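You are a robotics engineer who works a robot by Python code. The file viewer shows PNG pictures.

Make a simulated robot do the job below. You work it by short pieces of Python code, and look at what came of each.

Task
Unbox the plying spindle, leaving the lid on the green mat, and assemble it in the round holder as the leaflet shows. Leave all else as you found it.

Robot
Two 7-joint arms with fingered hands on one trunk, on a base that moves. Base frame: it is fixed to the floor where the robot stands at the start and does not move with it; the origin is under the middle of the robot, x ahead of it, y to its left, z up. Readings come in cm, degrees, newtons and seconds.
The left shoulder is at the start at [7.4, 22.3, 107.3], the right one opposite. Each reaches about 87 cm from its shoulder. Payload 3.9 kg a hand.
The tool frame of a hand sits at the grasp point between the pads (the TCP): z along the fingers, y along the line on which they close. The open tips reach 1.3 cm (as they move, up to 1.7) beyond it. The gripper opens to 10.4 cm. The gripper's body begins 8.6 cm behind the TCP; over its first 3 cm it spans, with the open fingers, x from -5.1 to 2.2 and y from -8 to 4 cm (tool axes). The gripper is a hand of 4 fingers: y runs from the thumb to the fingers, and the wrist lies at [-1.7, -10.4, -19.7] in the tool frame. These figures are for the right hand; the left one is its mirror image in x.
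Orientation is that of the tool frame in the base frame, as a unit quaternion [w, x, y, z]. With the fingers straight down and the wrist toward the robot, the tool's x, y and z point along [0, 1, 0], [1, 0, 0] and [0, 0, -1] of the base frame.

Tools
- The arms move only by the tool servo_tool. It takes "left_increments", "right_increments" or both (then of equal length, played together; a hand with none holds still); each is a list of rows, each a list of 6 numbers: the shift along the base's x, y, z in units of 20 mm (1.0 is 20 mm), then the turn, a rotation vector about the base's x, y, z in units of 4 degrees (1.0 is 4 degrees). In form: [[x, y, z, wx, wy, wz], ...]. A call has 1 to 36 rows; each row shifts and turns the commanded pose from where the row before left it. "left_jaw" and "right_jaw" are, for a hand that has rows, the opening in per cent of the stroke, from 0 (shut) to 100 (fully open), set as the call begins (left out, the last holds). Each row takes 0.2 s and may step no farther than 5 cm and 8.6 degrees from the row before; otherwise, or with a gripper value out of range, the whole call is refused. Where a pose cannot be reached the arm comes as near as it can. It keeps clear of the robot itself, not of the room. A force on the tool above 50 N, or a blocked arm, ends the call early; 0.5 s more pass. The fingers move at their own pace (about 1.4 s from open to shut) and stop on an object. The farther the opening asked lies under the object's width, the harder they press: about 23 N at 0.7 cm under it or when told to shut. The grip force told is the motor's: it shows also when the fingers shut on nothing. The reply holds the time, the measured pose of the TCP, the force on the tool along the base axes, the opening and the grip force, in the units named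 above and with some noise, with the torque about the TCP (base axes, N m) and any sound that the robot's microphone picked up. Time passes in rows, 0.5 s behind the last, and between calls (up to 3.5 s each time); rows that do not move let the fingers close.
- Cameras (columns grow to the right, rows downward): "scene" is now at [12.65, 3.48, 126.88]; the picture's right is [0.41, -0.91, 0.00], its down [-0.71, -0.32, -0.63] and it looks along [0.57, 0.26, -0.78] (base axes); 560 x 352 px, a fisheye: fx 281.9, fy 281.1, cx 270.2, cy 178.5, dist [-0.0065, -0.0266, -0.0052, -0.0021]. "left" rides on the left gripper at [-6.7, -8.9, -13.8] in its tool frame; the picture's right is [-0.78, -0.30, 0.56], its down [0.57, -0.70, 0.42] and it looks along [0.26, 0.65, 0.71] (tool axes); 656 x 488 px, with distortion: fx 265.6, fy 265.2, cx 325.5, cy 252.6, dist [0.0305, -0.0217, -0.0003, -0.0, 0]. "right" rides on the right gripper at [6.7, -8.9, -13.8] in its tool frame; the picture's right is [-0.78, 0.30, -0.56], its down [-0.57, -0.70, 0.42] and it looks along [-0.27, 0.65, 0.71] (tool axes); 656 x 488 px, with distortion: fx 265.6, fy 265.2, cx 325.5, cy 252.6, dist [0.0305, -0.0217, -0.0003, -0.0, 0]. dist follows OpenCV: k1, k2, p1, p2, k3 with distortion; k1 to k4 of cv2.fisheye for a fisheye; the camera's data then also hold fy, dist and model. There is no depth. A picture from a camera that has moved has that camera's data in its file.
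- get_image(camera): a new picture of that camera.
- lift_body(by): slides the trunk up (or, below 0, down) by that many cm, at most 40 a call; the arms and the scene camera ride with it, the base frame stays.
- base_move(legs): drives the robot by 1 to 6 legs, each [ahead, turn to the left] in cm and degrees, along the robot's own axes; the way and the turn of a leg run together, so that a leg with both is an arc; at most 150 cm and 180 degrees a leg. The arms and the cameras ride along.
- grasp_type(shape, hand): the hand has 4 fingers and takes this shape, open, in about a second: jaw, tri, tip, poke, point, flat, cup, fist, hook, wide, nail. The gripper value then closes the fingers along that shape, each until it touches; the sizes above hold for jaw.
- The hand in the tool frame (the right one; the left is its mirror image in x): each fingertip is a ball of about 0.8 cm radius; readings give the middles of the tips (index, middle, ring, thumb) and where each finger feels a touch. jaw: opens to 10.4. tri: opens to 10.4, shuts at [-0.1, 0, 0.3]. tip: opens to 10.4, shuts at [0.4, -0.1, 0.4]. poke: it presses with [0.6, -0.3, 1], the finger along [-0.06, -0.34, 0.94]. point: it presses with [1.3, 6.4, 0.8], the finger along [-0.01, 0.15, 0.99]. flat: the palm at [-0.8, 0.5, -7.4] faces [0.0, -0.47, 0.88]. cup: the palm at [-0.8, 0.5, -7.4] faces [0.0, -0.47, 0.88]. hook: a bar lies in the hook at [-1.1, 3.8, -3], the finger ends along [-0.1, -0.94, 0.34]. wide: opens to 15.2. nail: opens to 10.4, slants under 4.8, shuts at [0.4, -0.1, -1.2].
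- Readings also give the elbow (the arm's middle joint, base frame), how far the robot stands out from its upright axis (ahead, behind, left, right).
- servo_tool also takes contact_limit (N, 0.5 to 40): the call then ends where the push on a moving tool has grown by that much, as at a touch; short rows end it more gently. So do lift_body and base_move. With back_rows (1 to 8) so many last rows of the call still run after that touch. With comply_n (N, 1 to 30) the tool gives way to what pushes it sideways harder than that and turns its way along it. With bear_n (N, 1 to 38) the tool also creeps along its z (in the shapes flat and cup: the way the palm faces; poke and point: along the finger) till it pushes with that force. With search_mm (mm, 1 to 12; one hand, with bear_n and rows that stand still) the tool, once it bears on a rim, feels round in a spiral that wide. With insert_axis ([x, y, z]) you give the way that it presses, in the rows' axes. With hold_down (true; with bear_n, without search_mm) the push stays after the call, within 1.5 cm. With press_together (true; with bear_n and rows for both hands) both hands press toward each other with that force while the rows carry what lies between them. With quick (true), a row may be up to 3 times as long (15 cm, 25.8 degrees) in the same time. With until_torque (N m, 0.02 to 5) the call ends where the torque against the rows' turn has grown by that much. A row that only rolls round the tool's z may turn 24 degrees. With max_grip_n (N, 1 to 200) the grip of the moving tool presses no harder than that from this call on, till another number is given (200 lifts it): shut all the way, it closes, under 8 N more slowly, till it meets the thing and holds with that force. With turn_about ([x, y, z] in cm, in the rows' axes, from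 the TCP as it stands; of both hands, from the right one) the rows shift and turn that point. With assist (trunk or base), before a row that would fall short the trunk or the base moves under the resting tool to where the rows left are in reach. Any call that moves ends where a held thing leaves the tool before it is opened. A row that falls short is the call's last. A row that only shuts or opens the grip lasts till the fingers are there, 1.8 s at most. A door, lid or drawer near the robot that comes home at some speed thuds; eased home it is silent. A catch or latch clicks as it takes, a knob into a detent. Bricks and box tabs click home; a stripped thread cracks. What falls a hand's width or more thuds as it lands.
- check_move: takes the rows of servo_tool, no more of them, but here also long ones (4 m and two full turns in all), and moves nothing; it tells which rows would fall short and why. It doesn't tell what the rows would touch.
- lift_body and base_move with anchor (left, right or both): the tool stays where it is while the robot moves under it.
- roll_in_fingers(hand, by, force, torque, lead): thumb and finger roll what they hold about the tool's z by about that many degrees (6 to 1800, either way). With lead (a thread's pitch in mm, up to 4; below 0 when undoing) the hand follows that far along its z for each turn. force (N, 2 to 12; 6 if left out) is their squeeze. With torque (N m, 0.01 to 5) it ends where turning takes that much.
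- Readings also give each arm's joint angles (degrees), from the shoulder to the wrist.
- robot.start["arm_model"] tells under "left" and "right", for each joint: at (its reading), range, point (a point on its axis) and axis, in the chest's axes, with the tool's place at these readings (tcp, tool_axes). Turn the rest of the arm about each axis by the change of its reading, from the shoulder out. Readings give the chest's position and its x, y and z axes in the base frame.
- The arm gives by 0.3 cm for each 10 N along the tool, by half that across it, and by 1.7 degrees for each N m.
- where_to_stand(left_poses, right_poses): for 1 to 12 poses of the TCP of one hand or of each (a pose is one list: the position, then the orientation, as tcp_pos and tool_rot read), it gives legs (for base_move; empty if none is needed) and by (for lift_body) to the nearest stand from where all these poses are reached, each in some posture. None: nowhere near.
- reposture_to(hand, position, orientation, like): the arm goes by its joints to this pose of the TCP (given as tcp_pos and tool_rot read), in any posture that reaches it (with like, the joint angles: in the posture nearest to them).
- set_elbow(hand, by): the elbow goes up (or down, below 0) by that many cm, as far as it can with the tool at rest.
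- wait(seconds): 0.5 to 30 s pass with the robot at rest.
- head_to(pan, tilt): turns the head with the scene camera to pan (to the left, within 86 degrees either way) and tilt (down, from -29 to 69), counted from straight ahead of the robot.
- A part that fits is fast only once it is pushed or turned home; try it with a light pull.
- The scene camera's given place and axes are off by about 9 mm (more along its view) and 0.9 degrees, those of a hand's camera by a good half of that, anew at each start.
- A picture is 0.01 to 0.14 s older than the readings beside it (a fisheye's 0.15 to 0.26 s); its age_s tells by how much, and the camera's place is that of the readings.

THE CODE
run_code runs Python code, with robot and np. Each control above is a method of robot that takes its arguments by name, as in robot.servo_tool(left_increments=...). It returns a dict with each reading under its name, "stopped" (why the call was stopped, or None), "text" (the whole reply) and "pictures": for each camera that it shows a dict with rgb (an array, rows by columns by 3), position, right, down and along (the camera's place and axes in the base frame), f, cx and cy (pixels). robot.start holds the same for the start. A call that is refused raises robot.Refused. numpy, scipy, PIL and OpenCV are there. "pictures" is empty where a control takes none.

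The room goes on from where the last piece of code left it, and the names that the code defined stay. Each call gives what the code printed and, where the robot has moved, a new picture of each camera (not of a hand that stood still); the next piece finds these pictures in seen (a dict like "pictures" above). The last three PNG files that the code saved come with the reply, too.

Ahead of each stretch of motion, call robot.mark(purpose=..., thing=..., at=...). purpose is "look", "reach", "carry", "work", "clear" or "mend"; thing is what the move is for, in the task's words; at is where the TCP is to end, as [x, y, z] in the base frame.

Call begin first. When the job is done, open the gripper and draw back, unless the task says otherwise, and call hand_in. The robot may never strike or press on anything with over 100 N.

Request:
begin()

```text
The code runs in /workdir/runs/start0.
time_s: 0.0
left_tcp_pos: [44.17, 41.6, 98.27]
left_tool_rot: [0.0, 0.707, 0.707, 0.0]
left_wrist_force: [0.3, 0.2, 0.5]
left_ft_torque: [0.0, -0.02, 0.02]
left_grip_width: 10.34
left_finger_force: 0.1
left_shape: jaw
left_fingertips: [[-1.26, 5.82, 0.33], [1.16, 5.98, 0.4], [3.47, 6.0, 0.05], [0.01, -5.96, 0.11]]
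left_joint angles: [11.9, 43.0, 31.0, 133.3, 53.4, -114.9, 14.4]
left_elbow: [15.48, 42.86, 88.09]
right_tcp_pos: [50.52, -1.58, 104.75]
right_tool_rot: [0.0, 0.707, 0.707, 0.0]
right_wrist_force: [-0.1, 0.2, 0.6]
right_ft_torque: [0.01, 0.0, 0.0]
right_grip_width: 10.36
right_finger_force: 0.0
right_shape: jaw
right_fingertips: [[1.23, 5.87, 0.32], [-1.09, 5.97, 0.39], [-3.55, 5.92, 0.02], [0.02, -6.07, 0.14]]
right_joint angles: [90.8, 54.1, -53.2, 105.3, -108.3, 96.5, -113.2]
right_elbow: [33.56, -35.85, 115.97]
trunk travel left (down, up): [-52.5, 41.5]
robot x, y, heading: [-0.13, 0.01, 0.2]
stands out: [58.2, 23.5, 50.2, 42.8]
chest position: [-0.0, 0.01, 107.2]
chest axes: [[1.0, 0.0, -0.0002], [0.0, 1.0, -0.0001], [0.0002, 0.0001, 1.0]]
head pan, tilt: [24.5, 51.2]
at 0 s; pictures: scene, right, left
```

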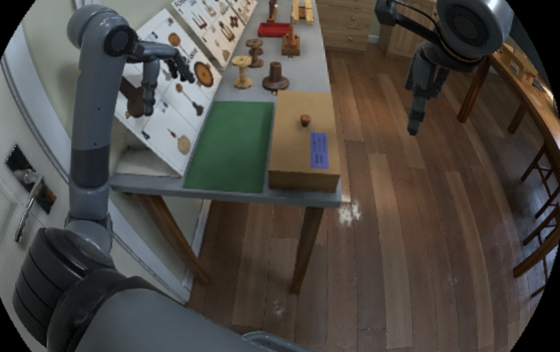

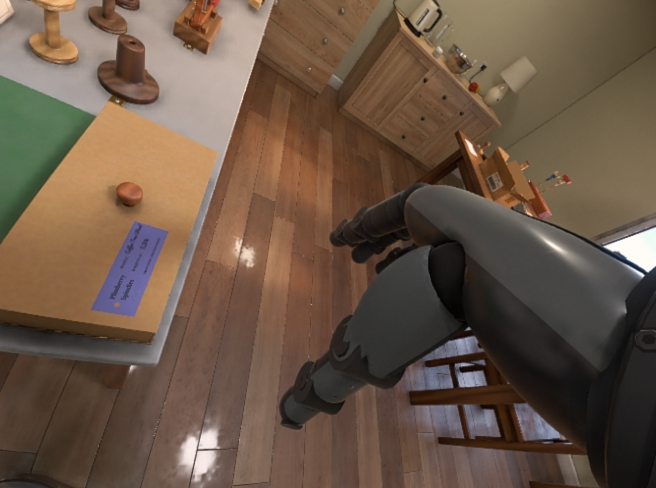

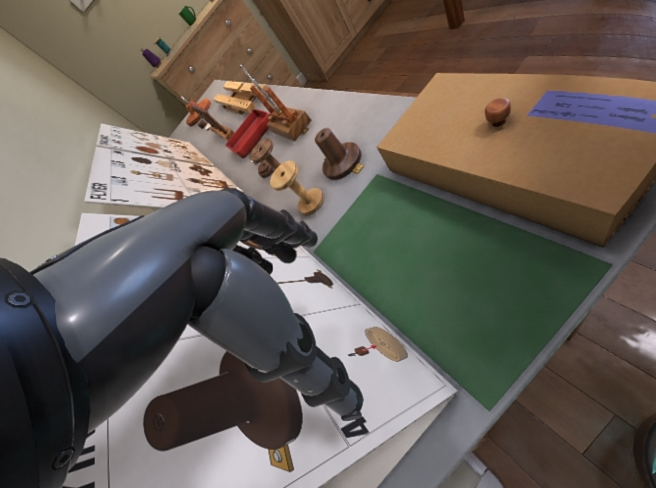

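```python
import numpy as np, cv2
from PIL import Image
print(robot.start.keys())
P=robot.start['pictures']
for k,v in P.items():
    print(k,{a:(b if a!='rgb' else b.shape) for a,b in v.items()})
def save(rgb,name,s=2,crop=None):
    a=rgb
    if crop: a=a[crop[1]:crop[3],crop[0]:crop[2]]
    Image.fromarray(a).resize((int(a.shape[1]*s),int(a.shape[0]*s)),Image.LANCZOS).save(name)
save(P['scene']['rgb'],'s.png',4,(90,0,370,230))
save(P['left']['rgb'],'l.png',2)
save(P['right']['rgb'],'r.png',2)
print(robot.start['arm_model'])
```

```text
dict_keys(['stopped', 'text', 'time_s', 'left_tcp_pos', 'left_tool_rot', 'left_wrist_force', 'left_ft_torque', 'left_grip_width', 'left_finger_force', 'left_shape', 'left_fingertips', 'left_joint angles', 'left_elbow', 'right_tcp_pos', 'right_tool_rot', 'right_wrist_force', 'right_ft_torque', 'right_grip_width', 'right_finger_force', 'right_shape', 'right_fingertips', 'right_joint angles', 'right_elbow', 'trunk travel left (down, up)', 'robot x, y, heading', 'stands out', 'chest position', 'chest axes', 'head pan, tilt', 'pictures', 'arm_model'])
scene {'position': array([ 12.65,   3.48, 126.88]), 'right': array([ 0.4143, -0.9101,  0.    ]), 'down': array([-0.7096, -0.323 , -0.6262]), 'along': array([ 0.57  ,  0.2594, -0.7796]), 'f': 281.9, 'cx': 270.2, 'cy': 178.5, 'fy': 281.1, 'dist': array([-0.0065, -0.0266, -0.0052, -0.0021]), 'model': 'fisheye', 'age_s': 0.2, 'rgb': (352, 560, 3)}
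right {'position': array([ 41.59,   5.24, 118.41]), 'right': array([ 0.2982, -0.7739,  0.5587]), 'down': array([-0.7022, -0.5744, -0.4207]), 'along': array([ 0.6465, -0.2668, -0.7148]), 'f': 265.6, 'cx': 325.5, 'cy': 252.6, 'fy': 265.2, 'dist': array([ 0.0305, -0.0217, -0.0003, -0.    ,  0.    ]), 'model': 'radial', 'age_s': 0.037, 'rgb': (488, 656, 3)}
left {'position': array([ 35.22,  34.83, 112.29]), 'right': array([-0.2961, -0.7746, -0.5589]), 'down': array([-0.7009,  0.5738, -0.4238]), 'along': array([ 0.6489,  0.2662, -0.7128]), 'f': 265.6, 'cx': 325.5, 'cy': 252.6, 'fy': 265.2, 'dist': array([ 0.0305, -0.0217, -0.0003, -0.    ,  0.    ]), 'model': 'radial', 'age_s': 0.031, 'rgb': (488, 656, 3)}
{'left': {'at': [11.95, 42.95, 31.05, 133.26, 53.44, -114.87, 14.38], 'range': [[-66.0, 170.0], [-23.0, 147.0], [-147.0, 147.0], [2.0, 144.0], [-164.0, 164.0], [-115.0, 115.0], [-172.0, 172.0]], 'point': [[6.98, 15.34, 0.01], [7.41, 22.28, 0.05], [9.03, 28.14, -6.13], [15.16, 42.79, -19.03], [22.08, 42.47, -10.09], [33.7, 43.21, 10.87], [37.01, 43.21, 6.48]], 'axis': [[0.0, -0.9553, -0.2956], [0.9783, -0.0612, 0.198], [-0.1866, -0.6757, 0.7131], [0.5817, -0.6609, -0.4741], [-0.4486, 0.2254, -0.8648], [-0.1985, -0.9686, -0.1495], [-0.6019, 0.0, 0.7986]], 'slides': [False, False, False, False, False, False, False], 'tcp': [44.14, 41.53, -8.78], 'tool_axes': [[0.0001, 1.0, 0.0], [1.0, -0.0001, 0.0001], [0.0001, 0.0, -1.0]]}, 'right': {'at': [90.82, 54.06, -53.2, 105.32, -108.31, 96.53, -113.17], 'range': [[-66.0, 170.0], [-23.0, 147.0], [-147.0, 147.0], [2.0, 144.0], [-164.0, 164.0], [-115.0, 115.0], [-172.0, 172.0]], 'point': [[6.98, -15.36, 0.01], [9.04, -21.7, 2.0], [15.98, -26.64, 3.63], [33.57, -35.82, 8.61], [38.9, -26.88, 13.01], [40.03, -3.29, 17.16], [43.34, -3.28, 12.77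]], 'axis': [[0.0, -0.9554, 0.2954], [0.0145, -0.2954, -0.9553], [0.7998, -0.5699, 0.1884], [-0.3711, -0.2228, 0.9015], [0.2437, 0.9134, 0.3261], [-0.7341, 0.3934, -0.5535], [0.602, 0.0, -0.7985]], 'slides': [False, False, False, False, False, False, False], 'tcp': [50.48, -1.6, -2.49], 'tool_axes': [[-0.0001, 1.0, 0.0], [1.0, 0.0001, 0.0003], [0.0003, 0.0, -1.0]]}}
at 0 s; pictures: s.png, l.png, r.png
```

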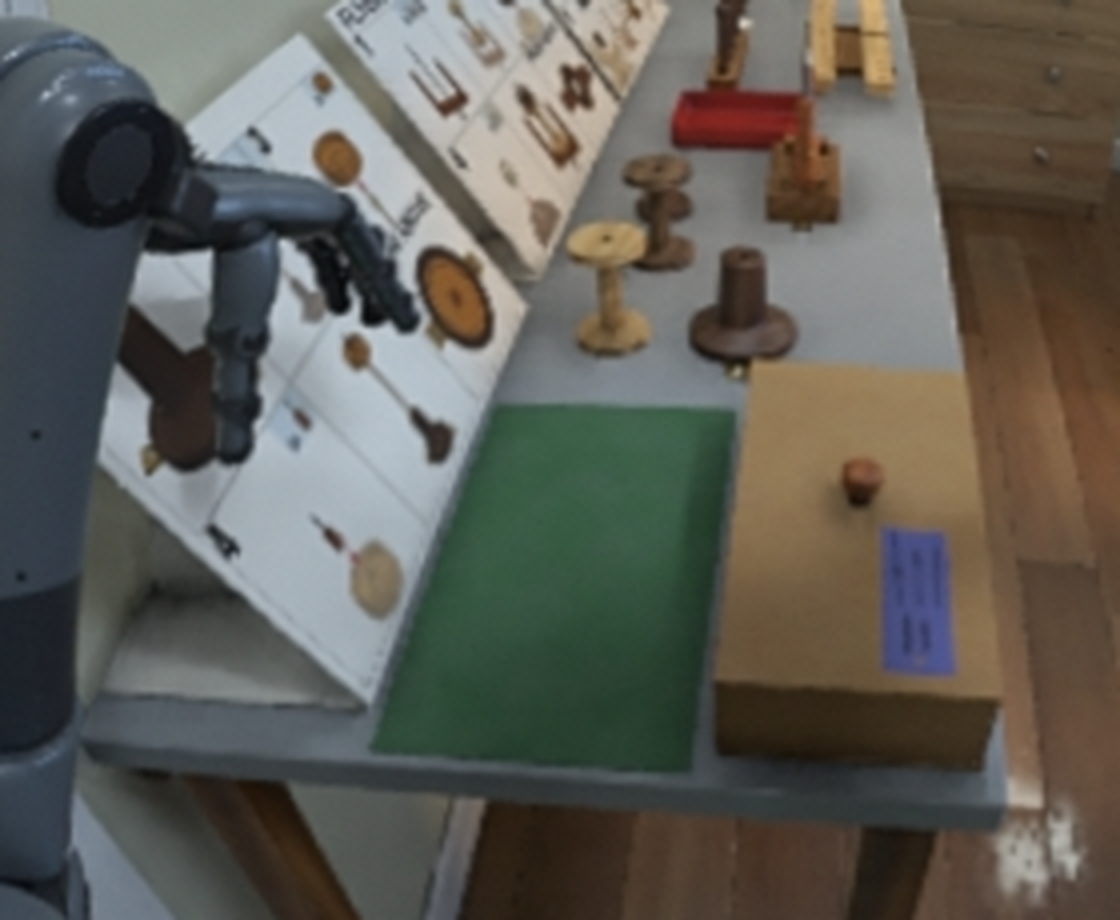

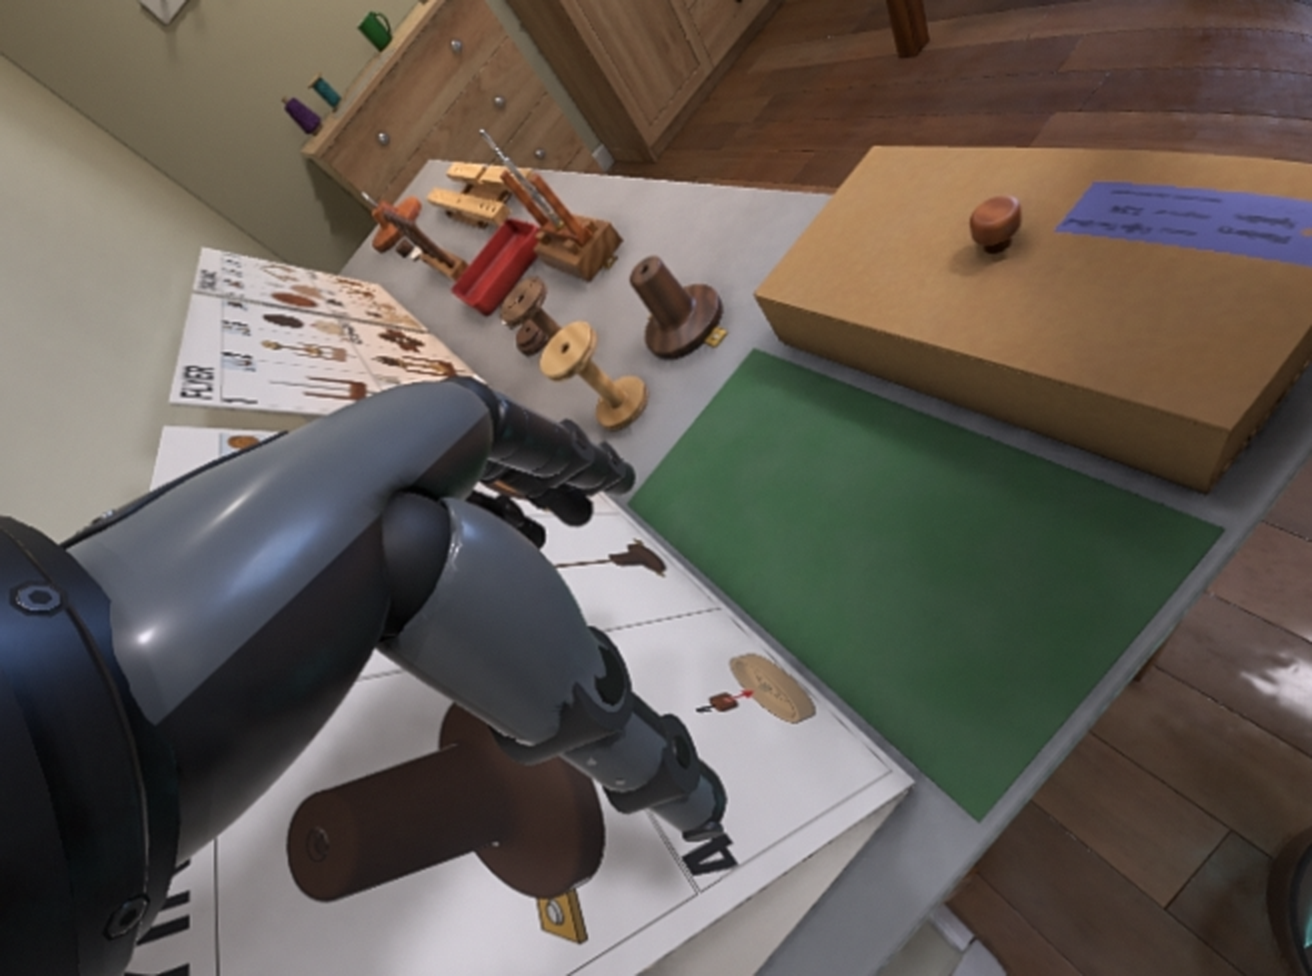

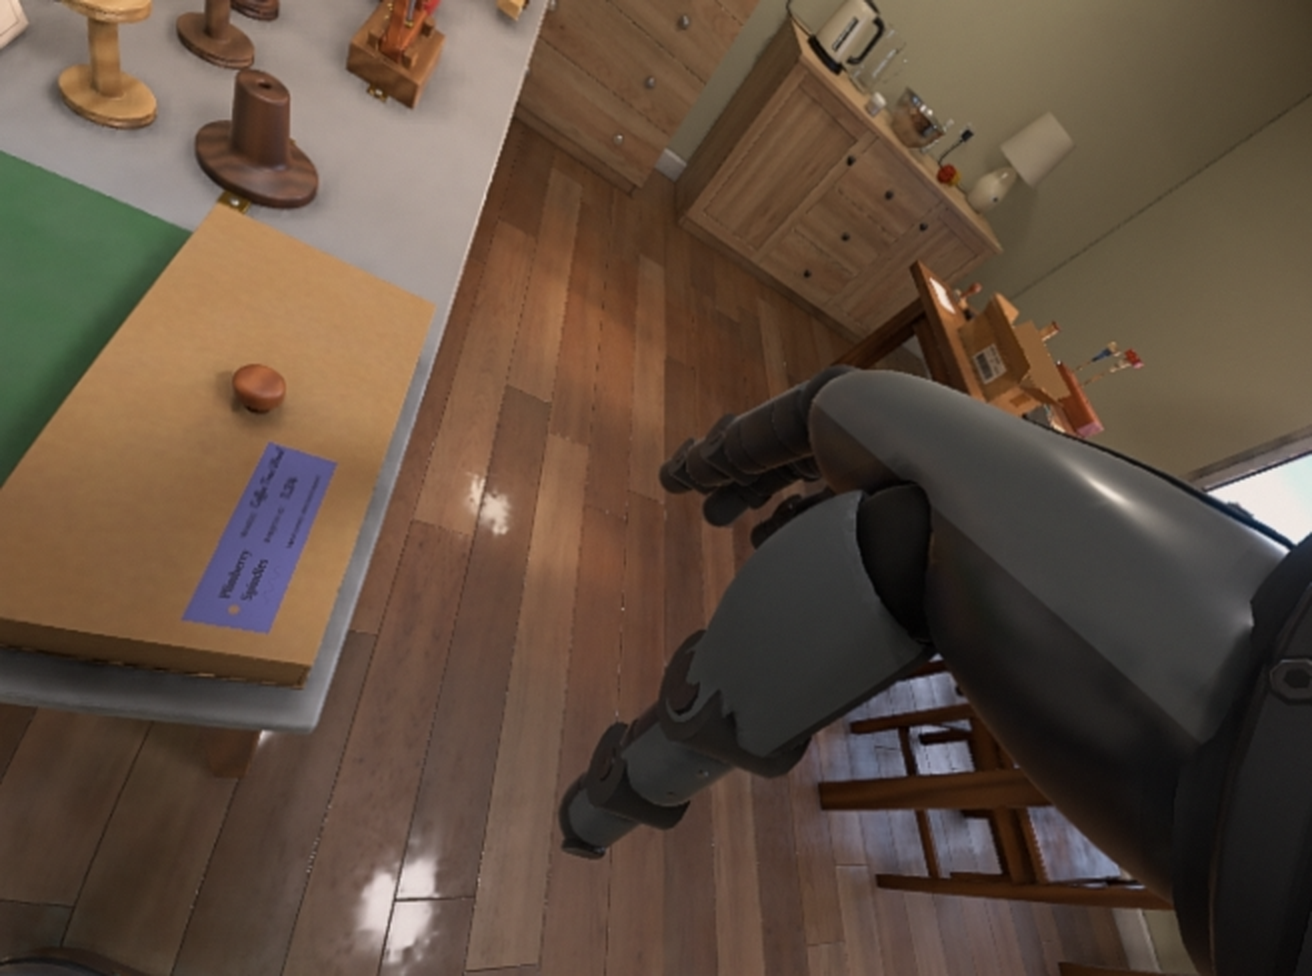

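```python
def ray(c,u,v):
    K=np.array([[c['f'],0,c['cx']],[0,c.get('fy',c['f']),c['cy']],[0,0,1.]])
    p=np.array([[[u,v]]],float)
    if c.get('model')=='fisheye':
        n=cv2.fisheye.undistortPoints(p,K,np.array(c['dist'],float))[0,0]
    else:
        n=cv2.undistortPointsIter(p,K,np.array(c['dist'],float),None,None,(3,100,1e-9))[0,0]
    d=n[0]*np.array(c['right'])+n[1]*np.array(c['down'])+np.array(c['along'])
    return np.array(c['position'],float),d/np.linalg.norm(d)
def proj(c,X):
    X=np.atleast_2d(np.array(X,float))-c['position']
    R=np.array([c['right'],c['down'],c['along']])
    Y=X@R.T
    K=np.array([[c['f'],0,c['cx']],[0,c.get('fy',c['f']),c['cy']],[0,0,1.]])
    if c.get('model')=='fisheye':
        r=np.hypot(Y[:,0],Y[:,1]); th=np.arctan2(r,Y[:,2]); k=c['dist']
        td=th*(1+k[0]*th**2+k[1]*th**4+k[2]*th**6+k[3]*th**8)
        s=td/np.maximum(r,1e-9)
        return np.stack([K[0,0]*Y[:,0]*s+K[0,2],K[1,1]*Y[:,1]*s+K[1,2]],1)
    p,_=cv2.projectPoints(Y.reshape(-1,1,3),np.zeros(3),np.zeros(3),K,np.array(c['dist'],float))
    return p.reshape(-1,2)
def onz(c,u,v,z):
    o,d=ray(c,u,v); return o+d*(z-o[2])/d[2]
def tri(obs):
    A=np.zeros((3,3));b=np.zeros(3);rs=[]
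    for c,u,v in obs:
        o,d=ray(c,u,v);M=np.eye(3)-np.outer(d,d);A+=M;b+=M@o;rs.append((o,M))
    X=np.linalg.solve(A,b)
    return X.round(2),[round(float(np.linalg.norm(M@(X-o))),2) for o,M in rs]
S,L,R_=P['scene'],P['left'],P['right']
def s4(u,v): return (S,90+(u+.5)/4-.5,(v+.5)/4-.5)
def l2(u,v): return (L,(u+.5)/2-.5,(v+.5)/2-.5)
def r2(u,v): return (R_,(u+.5)/2-.5,(v+.5)/2-.5)
print('knob',tri([s4(861,476),l2(995,217),r2(259,384)]))
print('holder top',tri([s4(743,257),l2(648,268),r2(263,86)]))
print('lid far left',tri([s4(752,362),l2(755,294),r2(217,204)]))
print('lid far right',tri([s4(965,373),l2(873,147),r2(436,305)]))
print('lid near left',tri([s4(716,682),l2(1230,430)]))
print('lid near right',tri([s4(1002,700),r2(308,667)]))
print('mat near left',tri([s4(371,749),l2(979,821)]))
print('mat near right',tri([s4(692,770),l2(1225,528)]))
print('mat far right',tri([s4(736,410),l2(754,349)]))
print('mat far left',tri([s4(495,405),l2(628,505)]))
print('bobbin top',tri([s4(609,241),l2(567,349)]))
print('leaflet near bottom',tri([s4(368,706),l2(913,784)]))
print('table corner',tri([s4(1005,806),r2(316,725)]))
```

```text
knob (array([60.53, 17.95, 86.63]), [1.18, 0.51, 0.94])
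holder top (array([82.11, 34.93, 86.63]), [1.39, 0.72, 0.96])
lid far left (array([71.45, 29.52, 84.78]), [1.34, 0.69, 0.98])
lid far right (array([77.  , 16.  , 84.41]), [1.24, 0.45, 1.03])
lid near left (array([45.69, 19.34, 83.25]), [0.63, 0.63])
lid near right (array([47.92,  5.94, 87.23]), [0.75, 0.75])
mat near left (array([37.49, 37.68, 77.53]), [1.02, 1.02])
mat near right (array([43.86, 20.15, 77.37]), [0.81, 0.81])
mat far right (array([77.73, 32.06, 75.6 ]), [0.27, 0.27])
mat far left (array([73.1 , 51.68, 73.61]), [0.44, 0.44])
bobbin top (array([86.41, 47.32, 83.77]), [0.17, 0.17])
leaflet near bottom (array([39.99, 39.6 , 77.63]), [0.96, 0.96])
table corner (array([46.84,  4.06, 80.85]), [0.63, 0.63])
at 0 s; pictures: none, as the robot has not moved
```

```python
def plane_view(c,O,ex,ey,w,h,res):
    xs=(np.arange(int(w*res))+.5)/res; ys=(np.arange(int(h*res))+.5)/res
    X=np.array(O)[None,None]+xs[None,:,None]*np.array(ex)[None,None]+ys[:,None,None]*np.array(ey)[None,None]
    Xf=X.reshape(-1,3)
    p=proj(c,Xf)
    Y=(Xf-c['position'])@np.array([c['right'],c['down'],c['along']]).T
    ang=np.degrees(np.arctan2(np.hypot(Y[:,0],Y[:,1]),Y[:,2]))
    p[ang>(80 if c.get('model')=='fisheye' else 59)]=-10
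    p=p.reshape(len(ys),len(xs),2).astype(np.float32)
    return cv2.remap(c['rgb'],p[...,0],p[...,1],cv2.INTER_CUBIC)
def grid(im,O,res,step,w,h):
    im=im.copy()
    for k in range(-400,400,step):
        u=int((O[1]-k)*res); v=int((O[0]-k)*res)
        cv2.line(im,(u,0),(u,im.shape[0]),(255,255,0),1); cv2.putText(im,str(k),(u+2,12),0,0.4,(255,255,255))
        cv2.line(im,(0,v),(im.shape[1],v),(255,255,0),1); cv2.putText(im,str(k),(2,v-2),0,0.4,(255,255,255))
    return im
O=[240,100,0]
a=grid(plane_view(S,O,[0,-1,0],[-1,0,0],260,280,2.5),O,2.5,50,0,0)
b=grid(plane_view(R_,O,[0,-1,0],[-1,0,0],260,280,2.5),O,2.5,50,0,0)
Image.fromarray(np.hstack([a,b])).save('floor.png')
O=[150,90,76]
ims=[grid(plane_view(c,O,[0,-1,0],[-1,0,0],100,125,5),O,5,10,0,0) for c in (S,L,R_)]
Image.fromarray(np.hstack(ims)).save('tab.png')
q=[0,0.707,0.707,0]
print(robot.where_to_stand(left_poses=[[82,35,108]+q,[60,18,87]+q],right_poses=None)['text'])
```

```text
legs: [[0.0, 26.6], [16.77, 0.0], [0.0, -26.6]]
by: 10.0
at 0 s; pictures: scene, floor.png, tab.png
```

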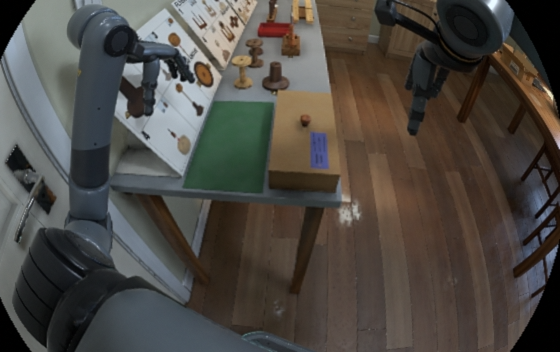

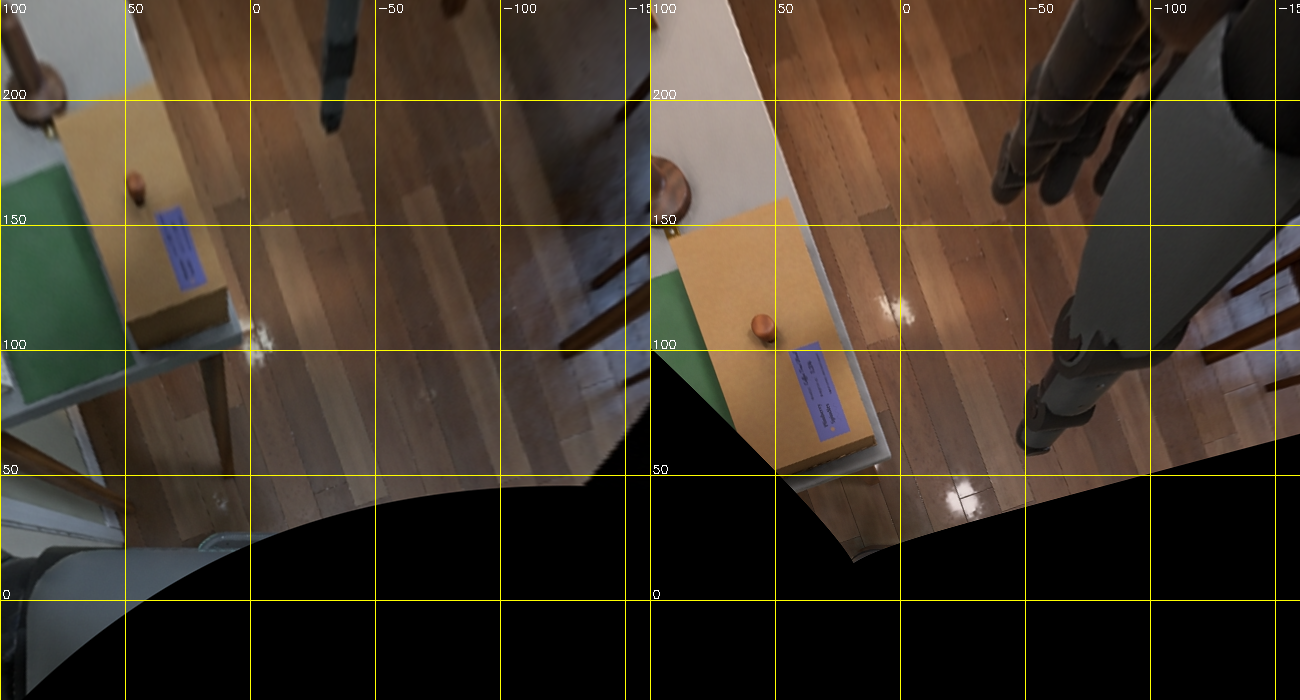

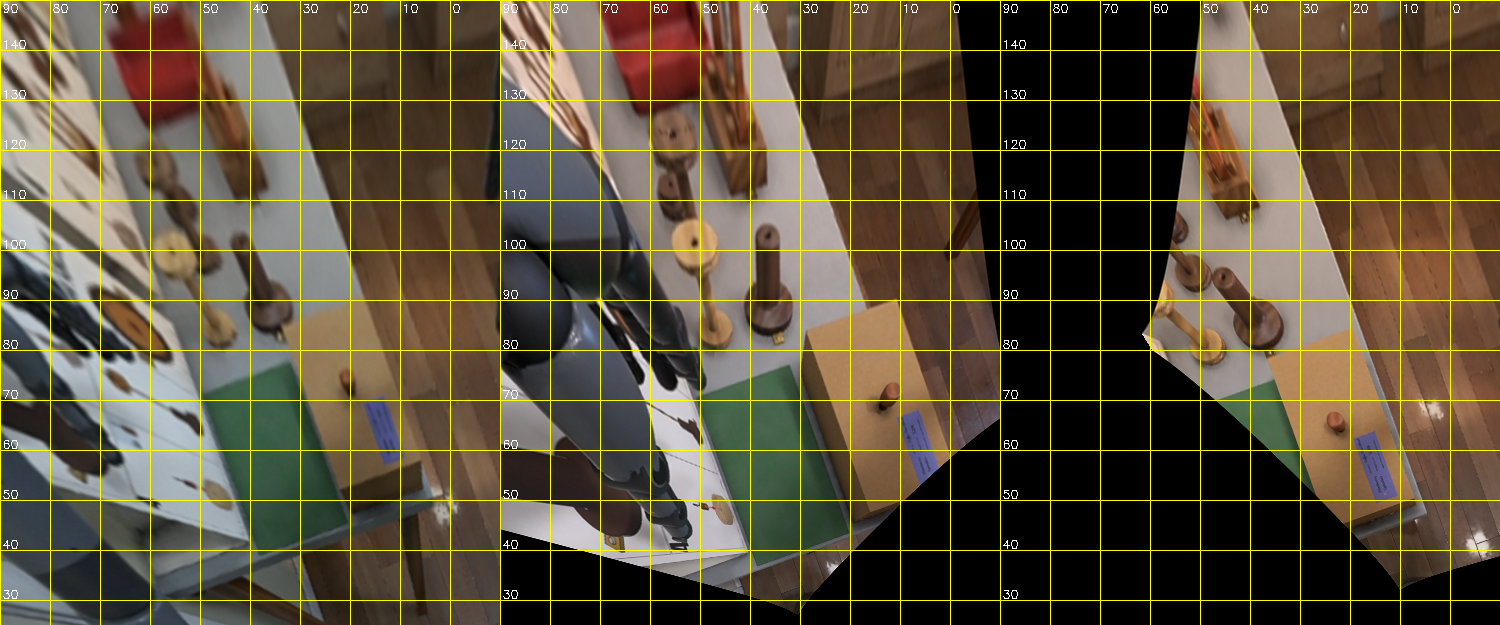

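```python
def brief(r,h=None):
    ks=['stopped','time_s','robot x, y, heading','chest position']
    for hh in ([h] if h else ['left','right']):
        ks+=[hh+'_'+k for k in ['tcp_pos','tool_rot','wrist_force','ft_torque','grip_width','finger_force','joint angles','elbow']]
    for k in ks:
        if k in r: print(k,':',r[k])
robot.mark(purpose="reach",thing="the box and the round holder, from the table's long side",at=[31.8,6.8,110.3])
r=robot.lift_body(by=12)
r=robot.head_to(pan=0,tilt=48)
r=robot.base_move(legs=[[0,-50]])
print(r['text'])
```

```text
time_s: 6.0
left_tcp_pos: [60.08, -8.1, 106.32]
left_tool_rot: [-0.001, 0.942, 0.335, -0.003]
left_wrist_force: [0.9, -0.6, 0.2]
left_ft_torque: [-0.02, 0.0, 0.03]
left_grip_width: 10.34
left_finger_force: 0.1
left_shape: jaw
left_fingertips: [[-1.26, 5.82, 0.33], [1.16, 5.98, 0.4], [3.47, 6.0, 0.05], [0.01, -5.96, 0.11]]
left_joint angles: [13.0, 43.2, 31.1, 132.9, 54.0, -115.7, 14.8]
left_elbow: [43.09, 15.0, 95.73]
right_tcp_pos: [30.69, -40.13, 112.85]
right_tool_rot: [0.0, 0.942, 0.335, 0.001]
right_wrist_force: [-0.2, -0.1, -0.8]
right_ft_torque: [-0.02, 0.01, 0.01]
right_grip_width: 10.36
right_finger_force: 0.1
right_shape: jaw
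right_fingertips: [[1.23, 5.87, 0.32], [-1.09, 5.97, 0.39], [-3.48, 6.04, -0.02], [0.02, -6.07, 0.14]]
right_joint angles: [91.4, 53.9, -52.8, 104.6, -107.9, 97.1, -113.7]
right_elbow: [-6.31, -48.56, 123.5]
the left forearm leant on something, up to 29 N
trunk travel left (down, up): [-59.9, 34.1]
robot x, y, heading: [-0.11, 0.2, -50.7]
stands out: [58.3, 24.3, 50.3, 42.6]
chest position: [-0.01, 0.03, 114.58]
chest axes: [[0.6319, -0.7751, -0.0001], [0.7751, 0.6319, -0.0005], [0.0005, 0.0003, 1.0]]
head pan, tilt: [-0.1, 48.1]
hardest press of base, trunk or arm so far: 41 N
stops so far: 1
at 6 s; hardest press of base, trunk or arm so far: 41 N; pictures: scene, right, left
```

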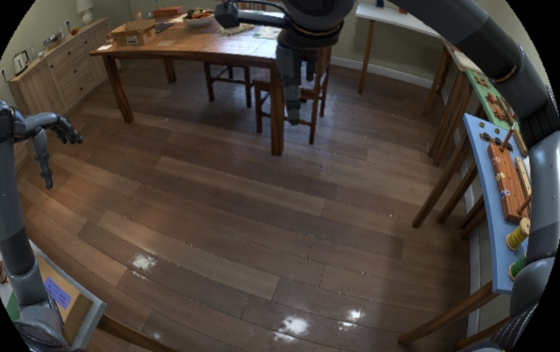

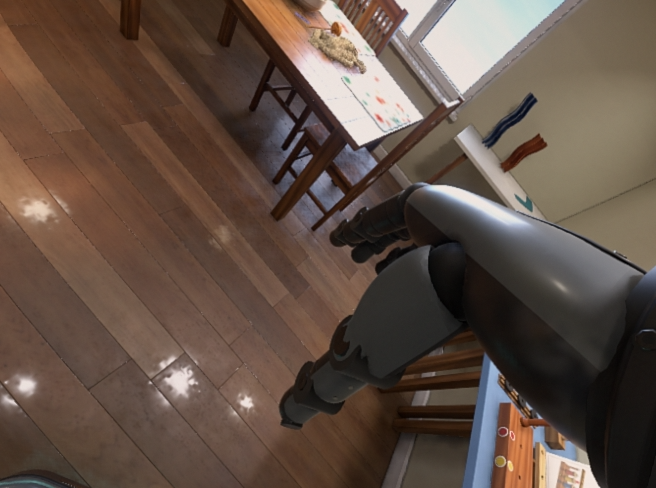

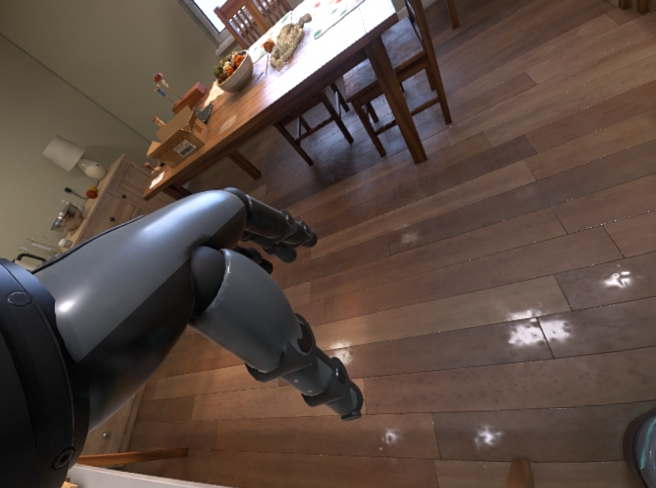

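```python
save(S['rgb'],'door0.png',6,(0,120,130,280))
# wall plane through the table's back edge
e1=np.array([np.cos(np.radians(20)),np.sin(np.radians(20)),0]); e2=np.array([-e1[1],e1[0],0])
for nm,uv in [('pivot',(36,182)),('end',(18,238))]:
    o,d=ray(S,*uv)
    for lat in (52,56,60):
        t=(lat-(o-np.array([47.5,3.7,0]))@e2)/(d@e2); print(nm,lat,(o+t*d).round(1))
c=seen['scene']
O=[160,40,0]
a=grid(plane_view(c,O,[0,-1,0],[-1,0,0],240,240,3),O,3,20,0,0)
Image.fromarray(a).save('floor.png')
print(onz(c,493,290,76),onz(c,464,116,76),onz(c,273,66,76),onz(c,104,306,77))
```

```text
pivot 52 [15.6 47.4 99.9]
pivot 56 [15.9 51.8 97.2]
pivot 60 [16.2 56.2 94.5]
end 52 [ 6.2 44.  98.4]
end 56 [ 5.5 48.  95.6]
end 60 [ 4.9 52.  92.7]
[-29.86823408 -58.00021798  76.        ] [  -3.08705012 -138.42655284   76.        ] [  86.66270564 -108.76857703   76.        ] [46.0828114   3.79250672 77.        ]
at 6 s; hardest press of base, trunk or arm so far: 41 N; pictures: door0.png, floor.png
```

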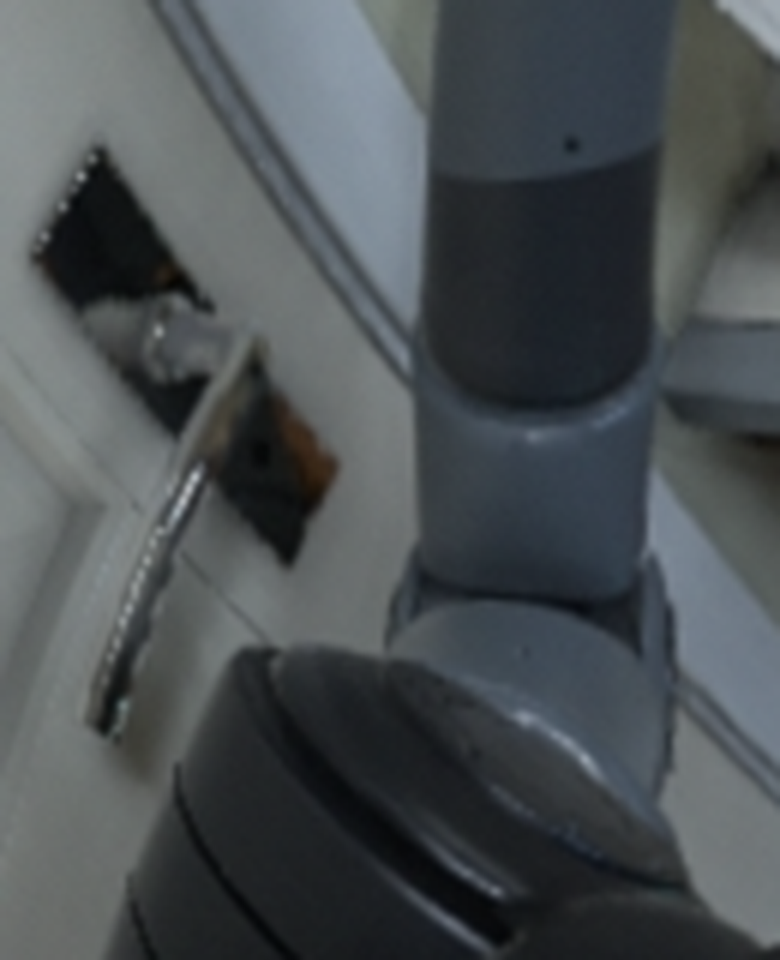

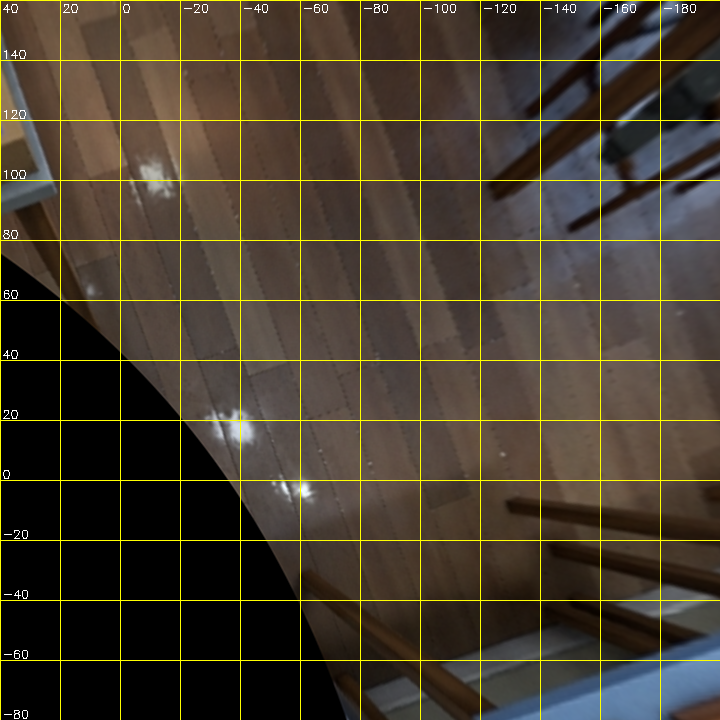

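```python
h0=np.radians(-50.7); h1=np.radians(110)
A=np.array([[np.cos(h0),np.sin(h1)-np.sin(h0)],[np.sin(h0),np.cos(h0)-np.cos(h1)]])
Ls,Rr=np.linalg.solve(A,np.array([86.5+0.11,-21.5-0.2])); print(Ls,Rr)
robot.mark(purpose="reach",thing="the box and the round holder, from the table's long side",at=[32,6,106])
r=robot.base_move(legs=[[float(Ls),0],[float(Rr*(h1-h0)),float(np.degrees(h1-h0))]])
print(r['text'])
```

```text
62.59033072019686 27.409151942743872
time_s: 16.6
left_tcp_pos: [29.31, 3.28, 106.15]
left_tool_rot: [0.003, -0.203, 0.979, -0.001]
left_wrist_force: [-0.6, 0.3, 0.7]
left_ft_torque: [0.02, 0.0, 0.0]
left_grip_width: 10.34
left_finger_force: 0.1
left_shape: jaw
left_fingertips: [[-1.26, 5.82, 0.33], [1.16, 5.98, 0.4], [3.47, 6.0, 0.05], [0.01, -5.96, 0.11]]
left_joint angles: [13.0, 43.2, 31.1, 132.9, 54.0, -115.7, 14.7]
left_elbow: [39.43, -23.65, 95.51]
right_tcp_pos: [66.2, 26.38, 112.62]
right_tool_rot: [0.001, -0.204, 0.979, 0.0]
right_wrist_force: [0.5, 0.3, -0.7]
right_ft_torque: [-0.01, 0.01, 0.01]
right_grip_width: 10.36
right_finger_force: 0.1
right_shape: jaw
right_fingertips: [[1.23, 5.87, 0.32], [-1.09, 5.97, 0.39], [-3.48, 6.04, -0.02], [0.02, -6.07, 0.14]]
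right_joint angles: [91.4, 53.9, -52.8, 104.5, -107.9, 97.0, -113.7]
right_elbow: [104.62, 24.5, 123.36]
trunk travel left (down, up): [-59.9, 34.1]
robot x, y, heading: [84.97, -20.57, 113.7]
stands out: [58.3, 24.2, 50.3, 42.7]
chest position: [84.89, -20.57, 114.69]
chest axes: [[-0.4001, 0.9165, -0.0004], [-0.9165, -0.4001, -0.0002], [-0.0003, 0.0003, 1.0]]
head pan, tilt: [-0.1, 48.1]
hardest press of base, trunk or arm so far: 41 N
stops so far: 1
cut short: leg 2
at 17 s; hardest press of base, trunk or arm so far: 41 N; pictures: scene, right, left
```

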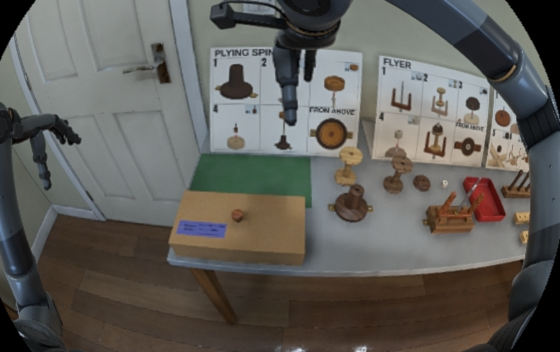

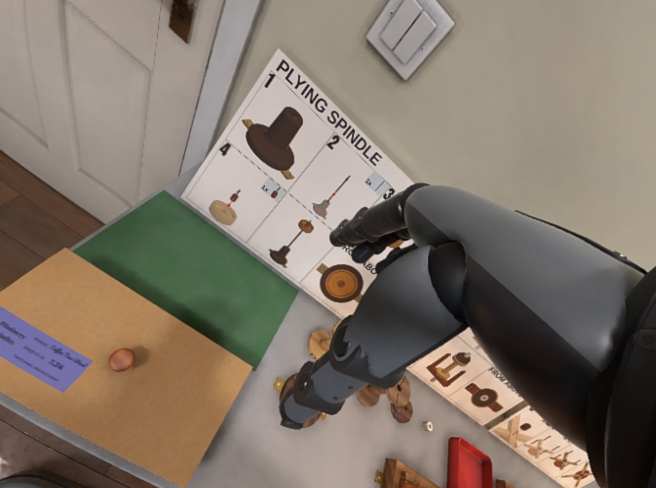

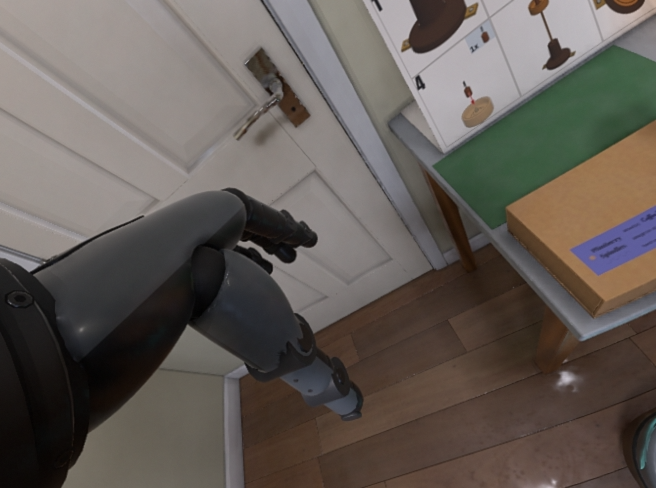

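```python
print(r['stopped'])
def avg(cam,n=6):
    ps=[robot.get_image(camera=cam)['pictures'][cam] for _ in range(n)]
    c=dict(ps[-1]); c['rgb']=np.clip(np.mean([p['rgb'].astype(float) for p in ps],0)+.5,0,255).astype(np.uint8)
    return c
S1,L1,R1=avg('scene'),avg('left'),avg('right')
save(S1['rgb'],'s.png',4,(150,30,450,290))
save(R1['rgb'],'r.png',4,(160,30,440,340))
save(L1['rgb'],'l.png',4,(356,0,656,350))
for c in (S1,L1,R1): print(c['position'],c['right'],c['down'],c['along'])
```

```text
None
[ 79.48  -8.04 134.77] [9.172e-01 3.985e-01 2.000e-04] [ 0.2967 -0.6826 -0.6678] [-0.266   0.6126 -0.7443]
[ 38.98  -2.17 120.06] [ 0.8332  0.0365 -0.5518] [-0.2433 -0.8719 -0.4251] [-0.4965  0.4884 -0.7175]
[ 63.58  15.74 126.44] [0.5915 0.5817 0.5584] [ 0.8061 -0.4139 -0.4229] [-0.015   0.7003 -0.7137]
at 17 s; hardest press of base, trunk or arm so far: 41 N; pictures: s.png, r.png, l.png
```

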